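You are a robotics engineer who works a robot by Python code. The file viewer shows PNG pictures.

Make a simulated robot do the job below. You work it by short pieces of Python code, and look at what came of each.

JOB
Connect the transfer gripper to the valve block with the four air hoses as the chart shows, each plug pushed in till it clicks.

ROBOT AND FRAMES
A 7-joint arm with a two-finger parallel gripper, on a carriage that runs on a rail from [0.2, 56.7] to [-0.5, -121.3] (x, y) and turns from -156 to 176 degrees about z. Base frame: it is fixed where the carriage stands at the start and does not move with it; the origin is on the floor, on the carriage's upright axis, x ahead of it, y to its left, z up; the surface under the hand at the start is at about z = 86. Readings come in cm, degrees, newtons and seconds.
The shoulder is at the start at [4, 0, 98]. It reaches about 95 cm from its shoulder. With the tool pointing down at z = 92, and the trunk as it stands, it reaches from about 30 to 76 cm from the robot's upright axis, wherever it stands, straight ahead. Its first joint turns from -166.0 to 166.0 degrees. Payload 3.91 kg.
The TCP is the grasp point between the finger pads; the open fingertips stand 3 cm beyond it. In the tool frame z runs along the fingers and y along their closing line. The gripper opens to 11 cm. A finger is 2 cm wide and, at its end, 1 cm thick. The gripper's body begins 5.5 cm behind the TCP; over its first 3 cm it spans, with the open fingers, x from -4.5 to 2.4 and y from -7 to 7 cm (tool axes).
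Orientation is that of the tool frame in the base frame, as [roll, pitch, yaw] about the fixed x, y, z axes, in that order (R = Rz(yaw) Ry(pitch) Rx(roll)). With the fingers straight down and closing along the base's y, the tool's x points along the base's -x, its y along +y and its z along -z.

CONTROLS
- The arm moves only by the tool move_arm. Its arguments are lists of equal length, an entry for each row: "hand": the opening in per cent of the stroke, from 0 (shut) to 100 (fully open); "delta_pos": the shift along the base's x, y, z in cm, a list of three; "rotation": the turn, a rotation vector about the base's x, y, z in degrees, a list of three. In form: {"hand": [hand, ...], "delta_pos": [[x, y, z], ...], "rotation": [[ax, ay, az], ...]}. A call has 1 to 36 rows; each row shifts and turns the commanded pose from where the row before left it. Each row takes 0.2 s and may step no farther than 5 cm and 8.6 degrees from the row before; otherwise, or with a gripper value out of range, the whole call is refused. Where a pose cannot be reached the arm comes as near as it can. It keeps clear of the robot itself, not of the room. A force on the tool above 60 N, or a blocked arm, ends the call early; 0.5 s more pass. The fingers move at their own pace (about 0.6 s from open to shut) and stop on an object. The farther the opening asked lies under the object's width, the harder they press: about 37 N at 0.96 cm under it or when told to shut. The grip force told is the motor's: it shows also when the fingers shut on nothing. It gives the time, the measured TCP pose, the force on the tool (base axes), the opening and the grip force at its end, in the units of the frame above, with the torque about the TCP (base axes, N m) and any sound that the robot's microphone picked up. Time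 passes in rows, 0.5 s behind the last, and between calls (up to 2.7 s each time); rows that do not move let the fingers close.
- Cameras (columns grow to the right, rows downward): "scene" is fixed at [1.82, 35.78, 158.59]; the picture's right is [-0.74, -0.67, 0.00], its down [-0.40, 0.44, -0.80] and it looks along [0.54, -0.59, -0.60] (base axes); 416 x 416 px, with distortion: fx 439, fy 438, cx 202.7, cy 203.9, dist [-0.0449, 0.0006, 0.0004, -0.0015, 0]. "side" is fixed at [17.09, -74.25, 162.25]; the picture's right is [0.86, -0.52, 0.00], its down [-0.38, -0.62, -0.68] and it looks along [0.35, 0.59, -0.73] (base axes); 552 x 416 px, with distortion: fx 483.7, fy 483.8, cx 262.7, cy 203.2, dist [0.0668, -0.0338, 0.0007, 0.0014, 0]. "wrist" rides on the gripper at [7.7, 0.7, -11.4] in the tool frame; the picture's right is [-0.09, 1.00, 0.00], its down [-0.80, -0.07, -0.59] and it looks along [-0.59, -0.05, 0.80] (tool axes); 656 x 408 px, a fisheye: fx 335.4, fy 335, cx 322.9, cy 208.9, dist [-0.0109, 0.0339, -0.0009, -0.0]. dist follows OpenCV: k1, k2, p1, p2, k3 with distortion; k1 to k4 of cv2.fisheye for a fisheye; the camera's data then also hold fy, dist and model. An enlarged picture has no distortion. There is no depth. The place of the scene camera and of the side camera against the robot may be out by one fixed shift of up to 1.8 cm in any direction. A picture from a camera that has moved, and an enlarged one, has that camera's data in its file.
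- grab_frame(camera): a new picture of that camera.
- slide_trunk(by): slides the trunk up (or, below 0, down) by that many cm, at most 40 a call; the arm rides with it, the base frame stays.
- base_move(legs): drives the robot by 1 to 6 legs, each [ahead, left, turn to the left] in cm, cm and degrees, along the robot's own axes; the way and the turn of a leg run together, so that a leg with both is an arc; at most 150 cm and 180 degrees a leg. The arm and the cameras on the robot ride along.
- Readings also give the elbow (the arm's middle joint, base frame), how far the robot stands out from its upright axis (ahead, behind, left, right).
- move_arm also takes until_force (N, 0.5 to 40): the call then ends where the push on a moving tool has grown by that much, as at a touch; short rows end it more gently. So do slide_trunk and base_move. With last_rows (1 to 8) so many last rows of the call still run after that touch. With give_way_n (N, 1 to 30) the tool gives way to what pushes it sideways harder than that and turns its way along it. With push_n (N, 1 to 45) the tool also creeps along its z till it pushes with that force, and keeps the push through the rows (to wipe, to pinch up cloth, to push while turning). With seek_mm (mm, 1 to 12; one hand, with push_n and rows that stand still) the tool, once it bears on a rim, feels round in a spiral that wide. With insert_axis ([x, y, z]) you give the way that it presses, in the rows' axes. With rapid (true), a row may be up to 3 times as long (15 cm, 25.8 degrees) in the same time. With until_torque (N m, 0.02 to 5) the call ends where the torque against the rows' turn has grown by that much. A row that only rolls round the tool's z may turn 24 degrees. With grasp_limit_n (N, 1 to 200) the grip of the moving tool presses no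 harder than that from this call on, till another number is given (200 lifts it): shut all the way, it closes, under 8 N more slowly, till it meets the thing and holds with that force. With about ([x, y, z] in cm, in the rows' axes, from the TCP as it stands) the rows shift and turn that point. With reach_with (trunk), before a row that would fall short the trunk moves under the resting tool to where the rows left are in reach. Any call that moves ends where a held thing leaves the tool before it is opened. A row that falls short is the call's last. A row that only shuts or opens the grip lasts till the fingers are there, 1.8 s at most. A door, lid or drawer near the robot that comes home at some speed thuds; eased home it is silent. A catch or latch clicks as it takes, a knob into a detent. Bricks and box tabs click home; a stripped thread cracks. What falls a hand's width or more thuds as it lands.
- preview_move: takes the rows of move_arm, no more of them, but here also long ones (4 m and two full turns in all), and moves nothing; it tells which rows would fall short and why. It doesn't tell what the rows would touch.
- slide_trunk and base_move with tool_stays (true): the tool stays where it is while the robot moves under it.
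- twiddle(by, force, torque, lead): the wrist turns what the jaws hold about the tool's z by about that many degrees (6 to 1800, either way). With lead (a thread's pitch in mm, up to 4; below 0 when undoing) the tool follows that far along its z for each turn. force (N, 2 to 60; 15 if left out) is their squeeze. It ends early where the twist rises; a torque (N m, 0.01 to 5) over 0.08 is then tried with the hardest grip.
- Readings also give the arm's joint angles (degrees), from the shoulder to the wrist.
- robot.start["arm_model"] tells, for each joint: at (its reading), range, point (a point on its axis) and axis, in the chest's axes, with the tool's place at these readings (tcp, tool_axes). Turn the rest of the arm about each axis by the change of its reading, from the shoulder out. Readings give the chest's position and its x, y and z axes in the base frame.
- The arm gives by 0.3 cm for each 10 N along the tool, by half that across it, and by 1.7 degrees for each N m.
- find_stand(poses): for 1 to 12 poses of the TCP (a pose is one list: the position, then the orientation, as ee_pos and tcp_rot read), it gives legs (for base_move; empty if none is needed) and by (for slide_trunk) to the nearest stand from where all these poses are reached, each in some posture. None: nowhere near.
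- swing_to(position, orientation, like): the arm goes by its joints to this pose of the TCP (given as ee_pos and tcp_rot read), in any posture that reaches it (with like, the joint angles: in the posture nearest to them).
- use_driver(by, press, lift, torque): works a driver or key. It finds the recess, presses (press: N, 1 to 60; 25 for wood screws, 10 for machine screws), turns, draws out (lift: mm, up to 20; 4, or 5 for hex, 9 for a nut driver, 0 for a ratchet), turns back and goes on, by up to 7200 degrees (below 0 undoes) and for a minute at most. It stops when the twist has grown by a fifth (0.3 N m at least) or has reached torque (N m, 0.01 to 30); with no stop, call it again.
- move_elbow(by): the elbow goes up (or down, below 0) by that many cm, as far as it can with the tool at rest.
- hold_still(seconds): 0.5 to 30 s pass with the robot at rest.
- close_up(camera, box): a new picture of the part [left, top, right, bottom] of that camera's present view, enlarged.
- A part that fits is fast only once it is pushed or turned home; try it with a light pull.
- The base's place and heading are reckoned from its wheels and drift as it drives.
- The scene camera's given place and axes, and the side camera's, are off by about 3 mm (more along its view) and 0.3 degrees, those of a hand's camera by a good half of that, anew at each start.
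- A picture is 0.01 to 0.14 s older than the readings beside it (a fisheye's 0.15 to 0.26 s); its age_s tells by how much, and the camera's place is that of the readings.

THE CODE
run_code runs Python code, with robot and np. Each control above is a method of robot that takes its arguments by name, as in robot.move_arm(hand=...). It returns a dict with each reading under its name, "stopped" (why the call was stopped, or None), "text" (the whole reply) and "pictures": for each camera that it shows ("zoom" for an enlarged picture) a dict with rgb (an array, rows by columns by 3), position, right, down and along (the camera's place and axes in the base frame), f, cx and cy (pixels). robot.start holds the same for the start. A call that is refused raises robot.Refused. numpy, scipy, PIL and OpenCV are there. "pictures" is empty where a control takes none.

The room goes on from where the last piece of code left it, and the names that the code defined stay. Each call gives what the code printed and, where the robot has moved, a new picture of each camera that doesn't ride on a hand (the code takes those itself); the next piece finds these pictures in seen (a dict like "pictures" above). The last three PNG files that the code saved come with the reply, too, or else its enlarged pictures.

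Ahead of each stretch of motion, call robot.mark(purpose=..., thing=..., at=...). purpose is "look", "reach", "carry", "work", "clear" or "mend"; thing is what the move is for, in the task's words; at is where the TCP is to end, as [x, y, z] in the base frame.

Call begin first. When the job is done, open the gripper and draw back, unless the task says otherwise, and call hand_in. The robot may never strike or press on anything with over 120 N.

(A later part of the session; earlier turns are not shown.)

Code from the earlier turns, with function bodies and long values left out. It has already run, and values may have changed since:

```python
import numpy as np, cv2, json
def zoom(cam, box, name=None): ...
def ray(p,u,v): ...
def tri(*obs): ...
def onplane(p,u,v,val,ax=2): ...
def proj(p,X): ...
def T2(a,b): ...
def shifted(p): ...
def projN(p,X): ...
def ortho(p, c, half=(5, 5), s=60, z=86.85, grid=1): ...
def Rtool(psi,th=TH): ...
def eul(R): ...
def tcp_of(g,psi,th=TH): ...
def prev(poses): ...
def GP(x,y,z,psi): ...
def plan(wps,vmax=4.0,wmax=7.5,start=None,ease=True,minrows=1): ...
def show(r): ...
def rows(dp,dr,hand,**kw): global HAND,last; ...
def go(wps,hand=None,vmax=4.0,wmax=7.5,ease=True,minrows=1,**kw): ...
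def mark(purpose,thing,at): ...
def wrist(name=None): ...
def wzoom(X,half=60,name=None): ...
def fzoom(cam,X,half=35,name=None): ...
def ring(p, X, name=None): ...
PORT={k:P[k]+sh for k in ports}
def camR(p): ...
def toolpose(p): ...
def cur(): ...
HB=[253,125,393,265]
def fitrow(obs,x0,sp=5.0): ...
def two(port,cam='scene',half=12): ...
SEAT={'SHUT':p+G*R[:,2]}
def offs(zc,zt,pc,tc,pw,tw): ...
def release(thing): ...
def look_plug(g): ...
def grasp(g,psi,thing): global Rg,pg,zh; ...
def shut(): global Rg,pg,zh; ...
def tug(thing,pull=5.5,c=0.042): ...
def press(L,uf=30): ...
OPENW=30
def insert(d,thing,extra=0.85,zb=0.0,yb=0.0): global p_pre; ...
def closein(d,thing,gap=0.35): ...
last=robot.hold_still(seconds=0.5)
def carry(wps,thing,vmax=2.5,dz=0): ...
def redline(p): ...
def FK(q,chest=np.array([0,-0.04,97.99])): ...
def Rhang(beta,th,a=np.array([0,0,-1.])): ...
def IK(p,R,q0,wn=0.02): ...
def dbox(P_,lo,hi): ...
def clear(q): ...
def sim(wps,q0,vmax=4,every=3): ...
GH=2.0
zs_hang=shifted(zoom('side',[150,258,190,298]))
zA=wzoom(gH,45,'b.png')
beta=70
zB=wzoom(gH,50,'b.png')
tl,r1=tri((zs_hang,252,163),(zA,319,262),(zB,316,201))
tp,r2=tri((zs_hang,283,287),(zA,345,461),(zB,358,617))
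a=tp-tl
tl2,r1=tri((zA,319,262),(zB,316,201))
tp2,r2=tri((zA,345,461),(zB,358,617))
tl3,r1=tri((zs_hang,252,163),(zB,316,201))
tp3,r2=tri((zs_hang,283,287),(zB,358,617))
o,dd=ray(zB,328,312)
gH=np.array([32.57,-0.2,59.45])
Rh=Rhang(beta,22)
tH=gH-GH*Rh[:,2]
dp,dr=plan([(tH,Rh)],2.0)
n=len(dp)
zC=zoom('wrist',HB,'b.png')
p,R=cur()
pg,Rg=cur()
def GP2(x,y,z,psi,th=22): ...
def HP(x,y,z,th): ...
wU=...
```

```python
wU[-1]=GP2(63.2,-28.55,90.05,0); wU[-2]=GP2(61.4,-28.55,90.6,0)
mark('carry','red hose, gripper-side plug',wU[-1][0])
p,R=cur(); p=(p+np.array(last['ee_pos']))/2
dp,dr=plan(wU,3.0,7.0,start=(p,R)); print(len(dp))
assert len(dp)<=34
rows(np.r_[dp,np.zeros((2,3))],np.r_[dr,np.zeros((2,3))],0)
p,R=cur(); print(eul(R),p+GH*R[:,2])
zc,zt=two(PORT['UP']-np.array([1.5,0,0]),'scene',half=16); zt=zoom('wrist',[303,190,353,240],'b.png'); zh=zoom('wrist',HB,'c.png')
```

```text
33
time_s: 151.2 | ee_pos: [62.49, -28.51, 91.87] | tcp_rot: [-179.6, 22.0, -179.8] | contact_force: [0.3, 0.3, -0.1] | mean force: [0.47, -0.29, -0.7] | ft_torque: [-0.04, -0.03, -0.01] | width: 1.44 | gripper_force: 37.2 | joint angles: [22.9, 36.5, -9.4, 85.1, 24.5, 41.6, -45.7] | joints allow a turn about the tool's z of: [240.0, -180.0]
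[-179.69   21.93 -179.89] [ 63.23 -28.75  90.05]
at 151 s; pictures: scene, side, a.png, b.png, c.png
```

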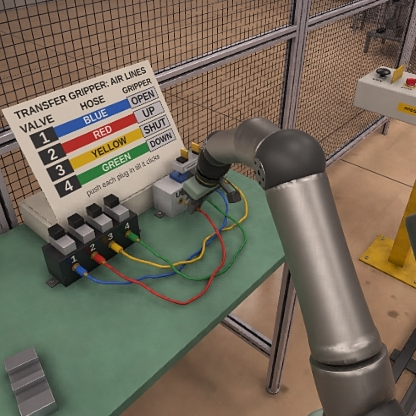

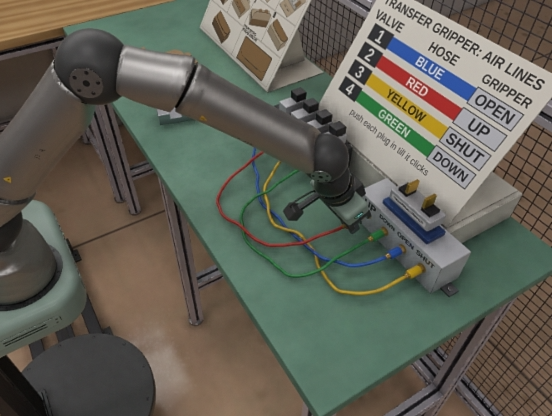

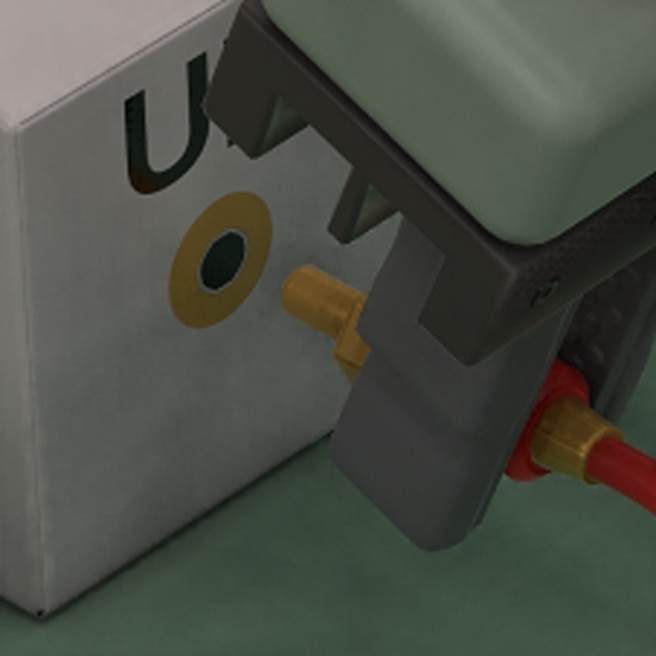

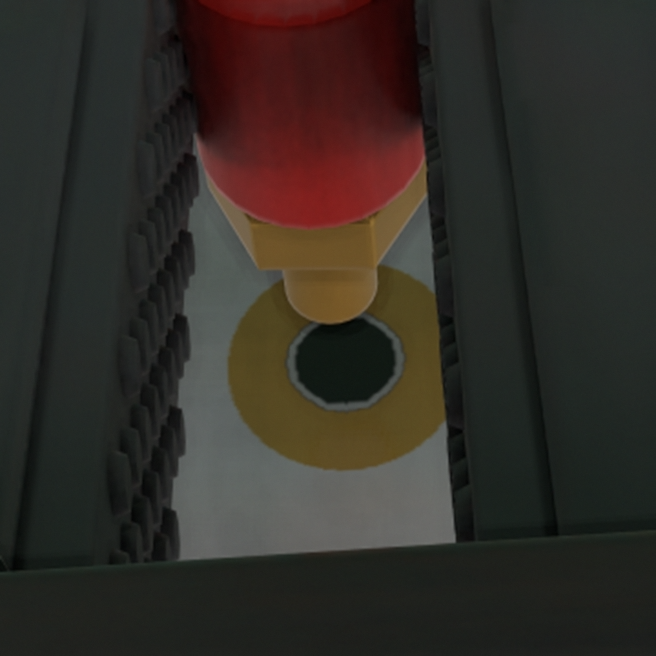

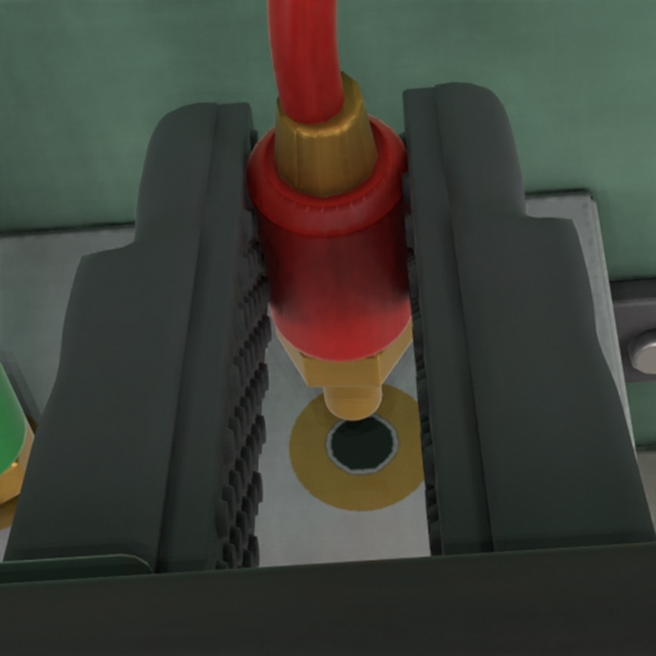

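```python
d=offs(zc,zt,(222,261),(293,288),(346,360),(331,288))
t1,r1=tri((zc,293,288),(zt,331,288)); t2,r2=tri((zc,603,458),(zh,314,100))
ax=t1-t2; pit=np.degrees(np.arctan2(ax[2],ax[0])); print(r1,r2,ax,np.linalg.norm(ax),'pitch',pit,'yaw',np.degrees(np.arctan2(ax[1],ax[0])))
assert abs(pit)<2.5 and abs(d[1])<0.4 and abs(d[2])<0.4
p,R=cur(); mark('work','red plug into UP',p+np.array([d[0]+1.4,d[1],d[2]]))
a=max(0,d[0]-0.45)
rows([[a*0.5,d[1]*0.5,d[2]*0.5],[a*0.5,d[1]*0.4,d[2]*0.3],[0,0,0],[0,0,0]],[[0,0,0]]*4,0,until_force=6)
zc,zt=two(PORT['UP'],'scene'); zt=zoom('wrist',[303,190,353,240],'b.png')
```

```text
port [ 68.55 -28.67  89.6 ] [0.05, 0.05] tip [ 67.32 -28.73  89.69] [0.01, 0.01] port-tip [ 1.23  0.06 -0.09] tip in tool [-3.66  0.03  3.86]
[0.01, 0.01] [0.02, 0.02] [ 5.43  0.01 -0.  ] 5.432209359301295 pitch -0.04352561399705332 yaw 0.13387059336671192
time_s: 152.4 | ee_pos: [63.31, -28.52, 91.85] | tcp_rot: [-179.6, 22.0, -179.9] | contact_force: [-0.7, 0.8, -0.5] | mean force: [0.14, -0.25, -0.36] | ft_torque: [0.03, -0.04, -0.04] | width: 1.44 | gripper_force: 37.1 | joint angles: [22.5, 37.5, -9.6, 83.5, 24.3, 42.1, -44.9] | joints allow a turn about the tool's z of: [240.0, -180.0]
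at 152 s; pictures: scene, side, a.png, b.png
```

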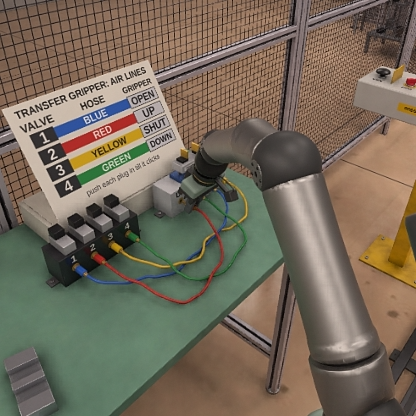

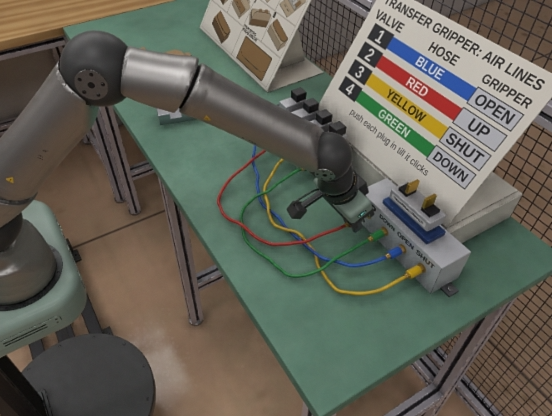

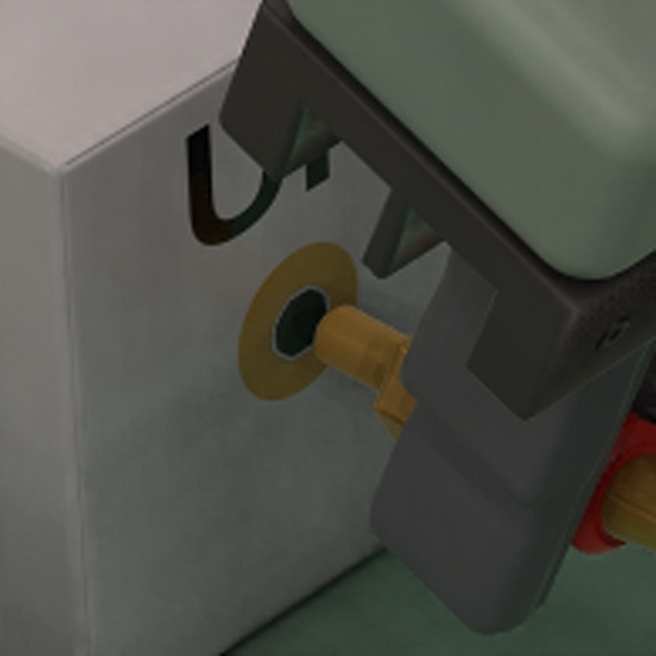

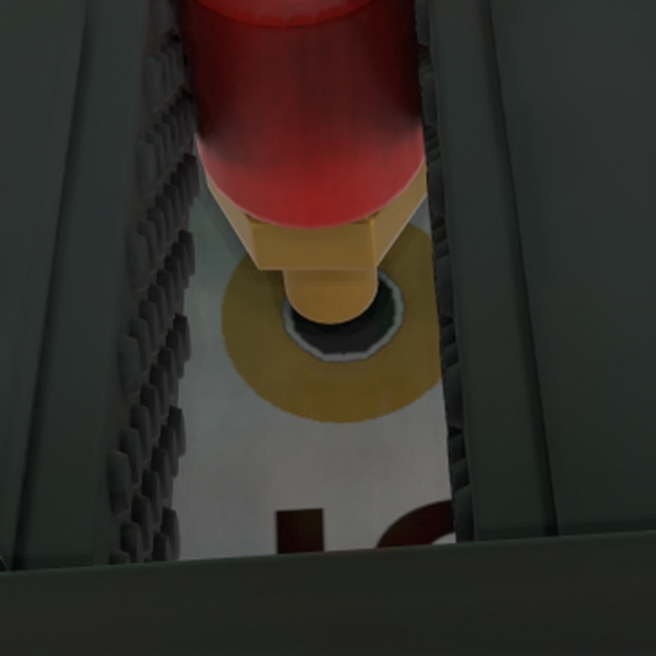

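```python
d=offs(zc,zt,(301,323),(331,333),(343,311),(331,288))
assert abs(d[1])<0.2 and abs(d[2])<0.2
ok=insert(d,'red plug into UP',extra=0.8)
if ok: held,SEAT['UP']=tug('red plug in UP',pull=4.5)
zc,zt=two(PORT['UP'],'scene')
```

```text
port [ 68.31 -28.45  89.74] [0.03, 0.03] tip [ 67.9  -28.51  89.76] [0.03, 0.03] port-tip [ 0.4   0.07 -0.03] tip in tool [-3.55  0.02  3.64]
time_s: 153.8 | ee_pos: [64.37, -28.51, 91.84] | tcp_rot: [-179.6, 21.6, -179.9] | contact_force: [-3.8, 0.4, -1.8] | ft_torque: [-0.02, 0.11, 0.0] | width: 1.44 | gripper_force: 36.8 | joint angles: [21.9, 39.0, -9.9, 80.9, 23.7, 43.4, -43.6] | joints allow a turn about the tool's z of: [240.0, -180.0]
phase 1 went [ 1.06  0.01 -0.01] of 1.25351144844675
time_s: 155.5 | ee_pos: [65.12, -28.53, 91.94] | tcp_rot: [-179.8, 21.2, -179.7] | contact_force: [-21.7, 4.1, 0.8] | ft_torque: [0.05, 0.23, 0.12] | width: 1.44 | gripper_force: 36.6 | joint angles: [21.6, 40.5, -10.1, 78.1, 23.3, 45.0, -42.5] | joints allow a turn about the tool's z of: [230.0, -180.0] | heard: snap
went [ 1.81 -0.01  0.09]
time_s: 156.6 | ee_pos: [65.15, -28.51, 91.72] | tcp_rot: [-179.4, 22.3, -180.0] | contact_force: [6.7, -0.4, -0.1] | mean force: [6.31, -1.34, -0.57] | ft_torque: [-0.05, -0.14, -0.05] | width: 1.44 | gripper_force: 36.9 | joint angles: [21.9, 39.7, -9.6, 79.8, 23.9, 43.0, -43.3] | joints allow a turn about the tool's z of: [240.0, -180.0]
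back 1.1004 moved 0.030000000000001137 held True G [ 66.02 -28.58  89.36]
at 157 s; pictures: scene, side, a.png, b.png
```

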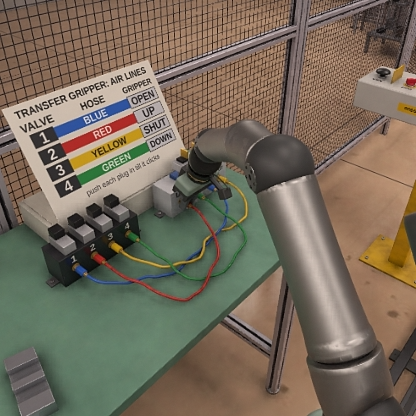

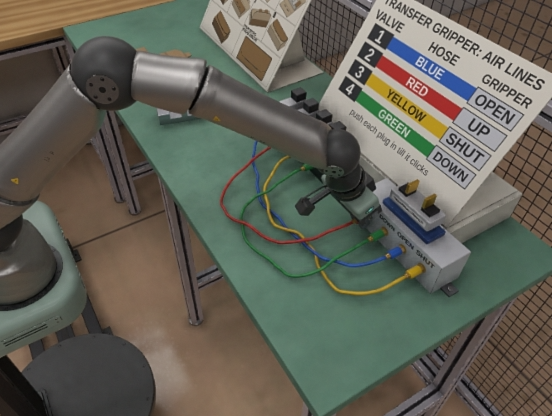

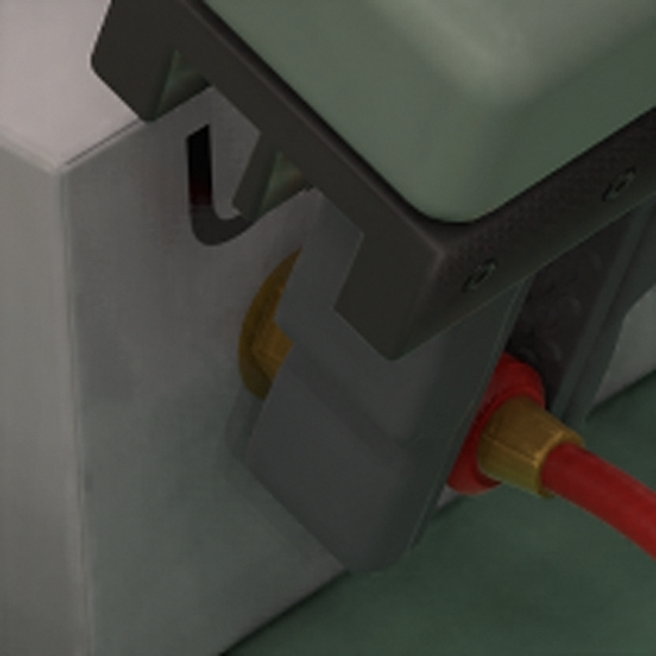

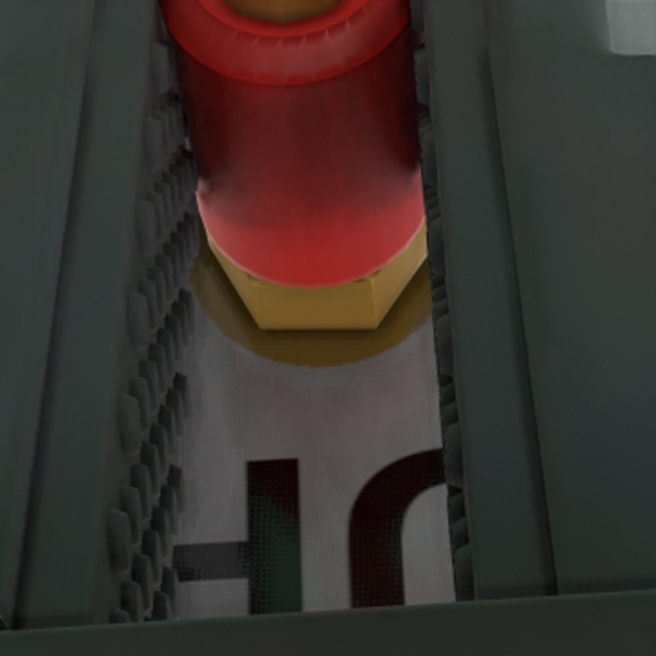

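```python
end=np.array([48,-20,115.])
mark('clear','red plug in UP',end)
rows([[0.15,0,0]],[[0,0,0]],OPENW)
wps=[GP2(64.2,-28.5,95,0),(end,Rtool(0,10))]
dp,dr=plan(wps,3.5); n=len(dp)
rows(np.r_[dp,np.zeros((2,3))],np.r_[dr,np.zeros((2,3))],[OPENW]*4+list(np.linspace(OPENW,100,n-4))+[100]*2)
zoom('scene',[55,215,155,315],'a.png'); zoom('side',[345,190,445,290],'b.png'); zoom('side',[255,110,335,190],'c.png');
```

```text
time_s: 157.4 | ee_pos: [64.92, -28.52, 91.68] | tcp_rot: [-179.9, 22.2, -179.9] | contact_force: [0.4, 0.5, 0.2] | ft_torque: [0.0, 0.0, 0.01] | width: 3.35 | gripper_force: 0.0 | joint angles: [22.1, 39.7, -9.5, 79.8, 24.0, 43.5, -43.4] | joints allow a turn about the tool's z of: [240.0, -180.0]
time_s: 160.3 | ee_pos: [47.79, -19.98, 115.11] | tcp_rot: [-180.0, 10.1, 180.0] | contact_force: [0.4, 1.0, 0.2] | mean force: [-0.38, 0.33, -0.32] | ft_torque: [0.01, 0.0, 0.0] | width: 11.0 | gripper_force: 0.1 | joint angles: [13.9, 7.7, -14.2, 88.1, 6.7, 75.5, -29.0] | joints allow a turn about the tool's z of: [200.0, -140.0]
at 160 s; pictures: scene, side, a.png, b.png, c.png
```

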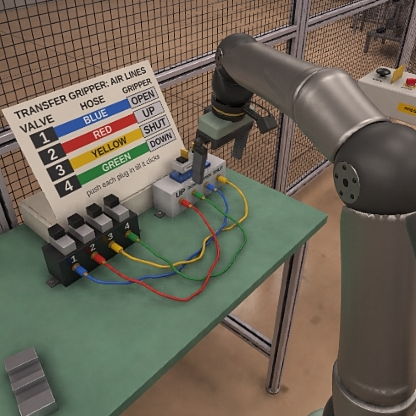

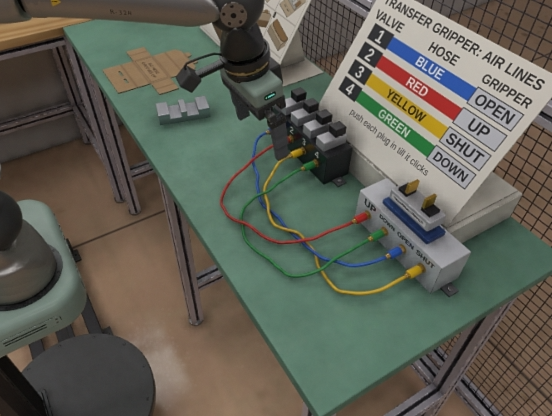

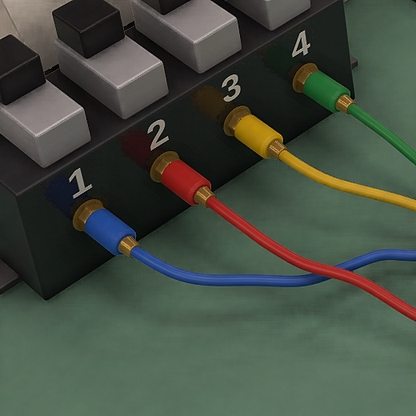

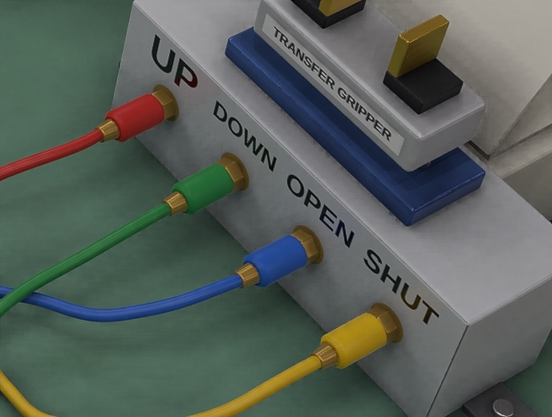

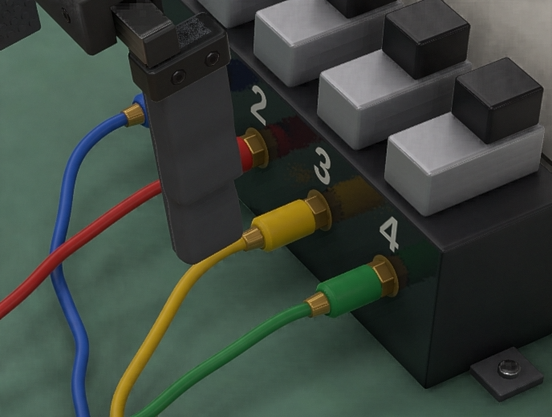

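Request:
hand_in()

```text
Handed in.
```

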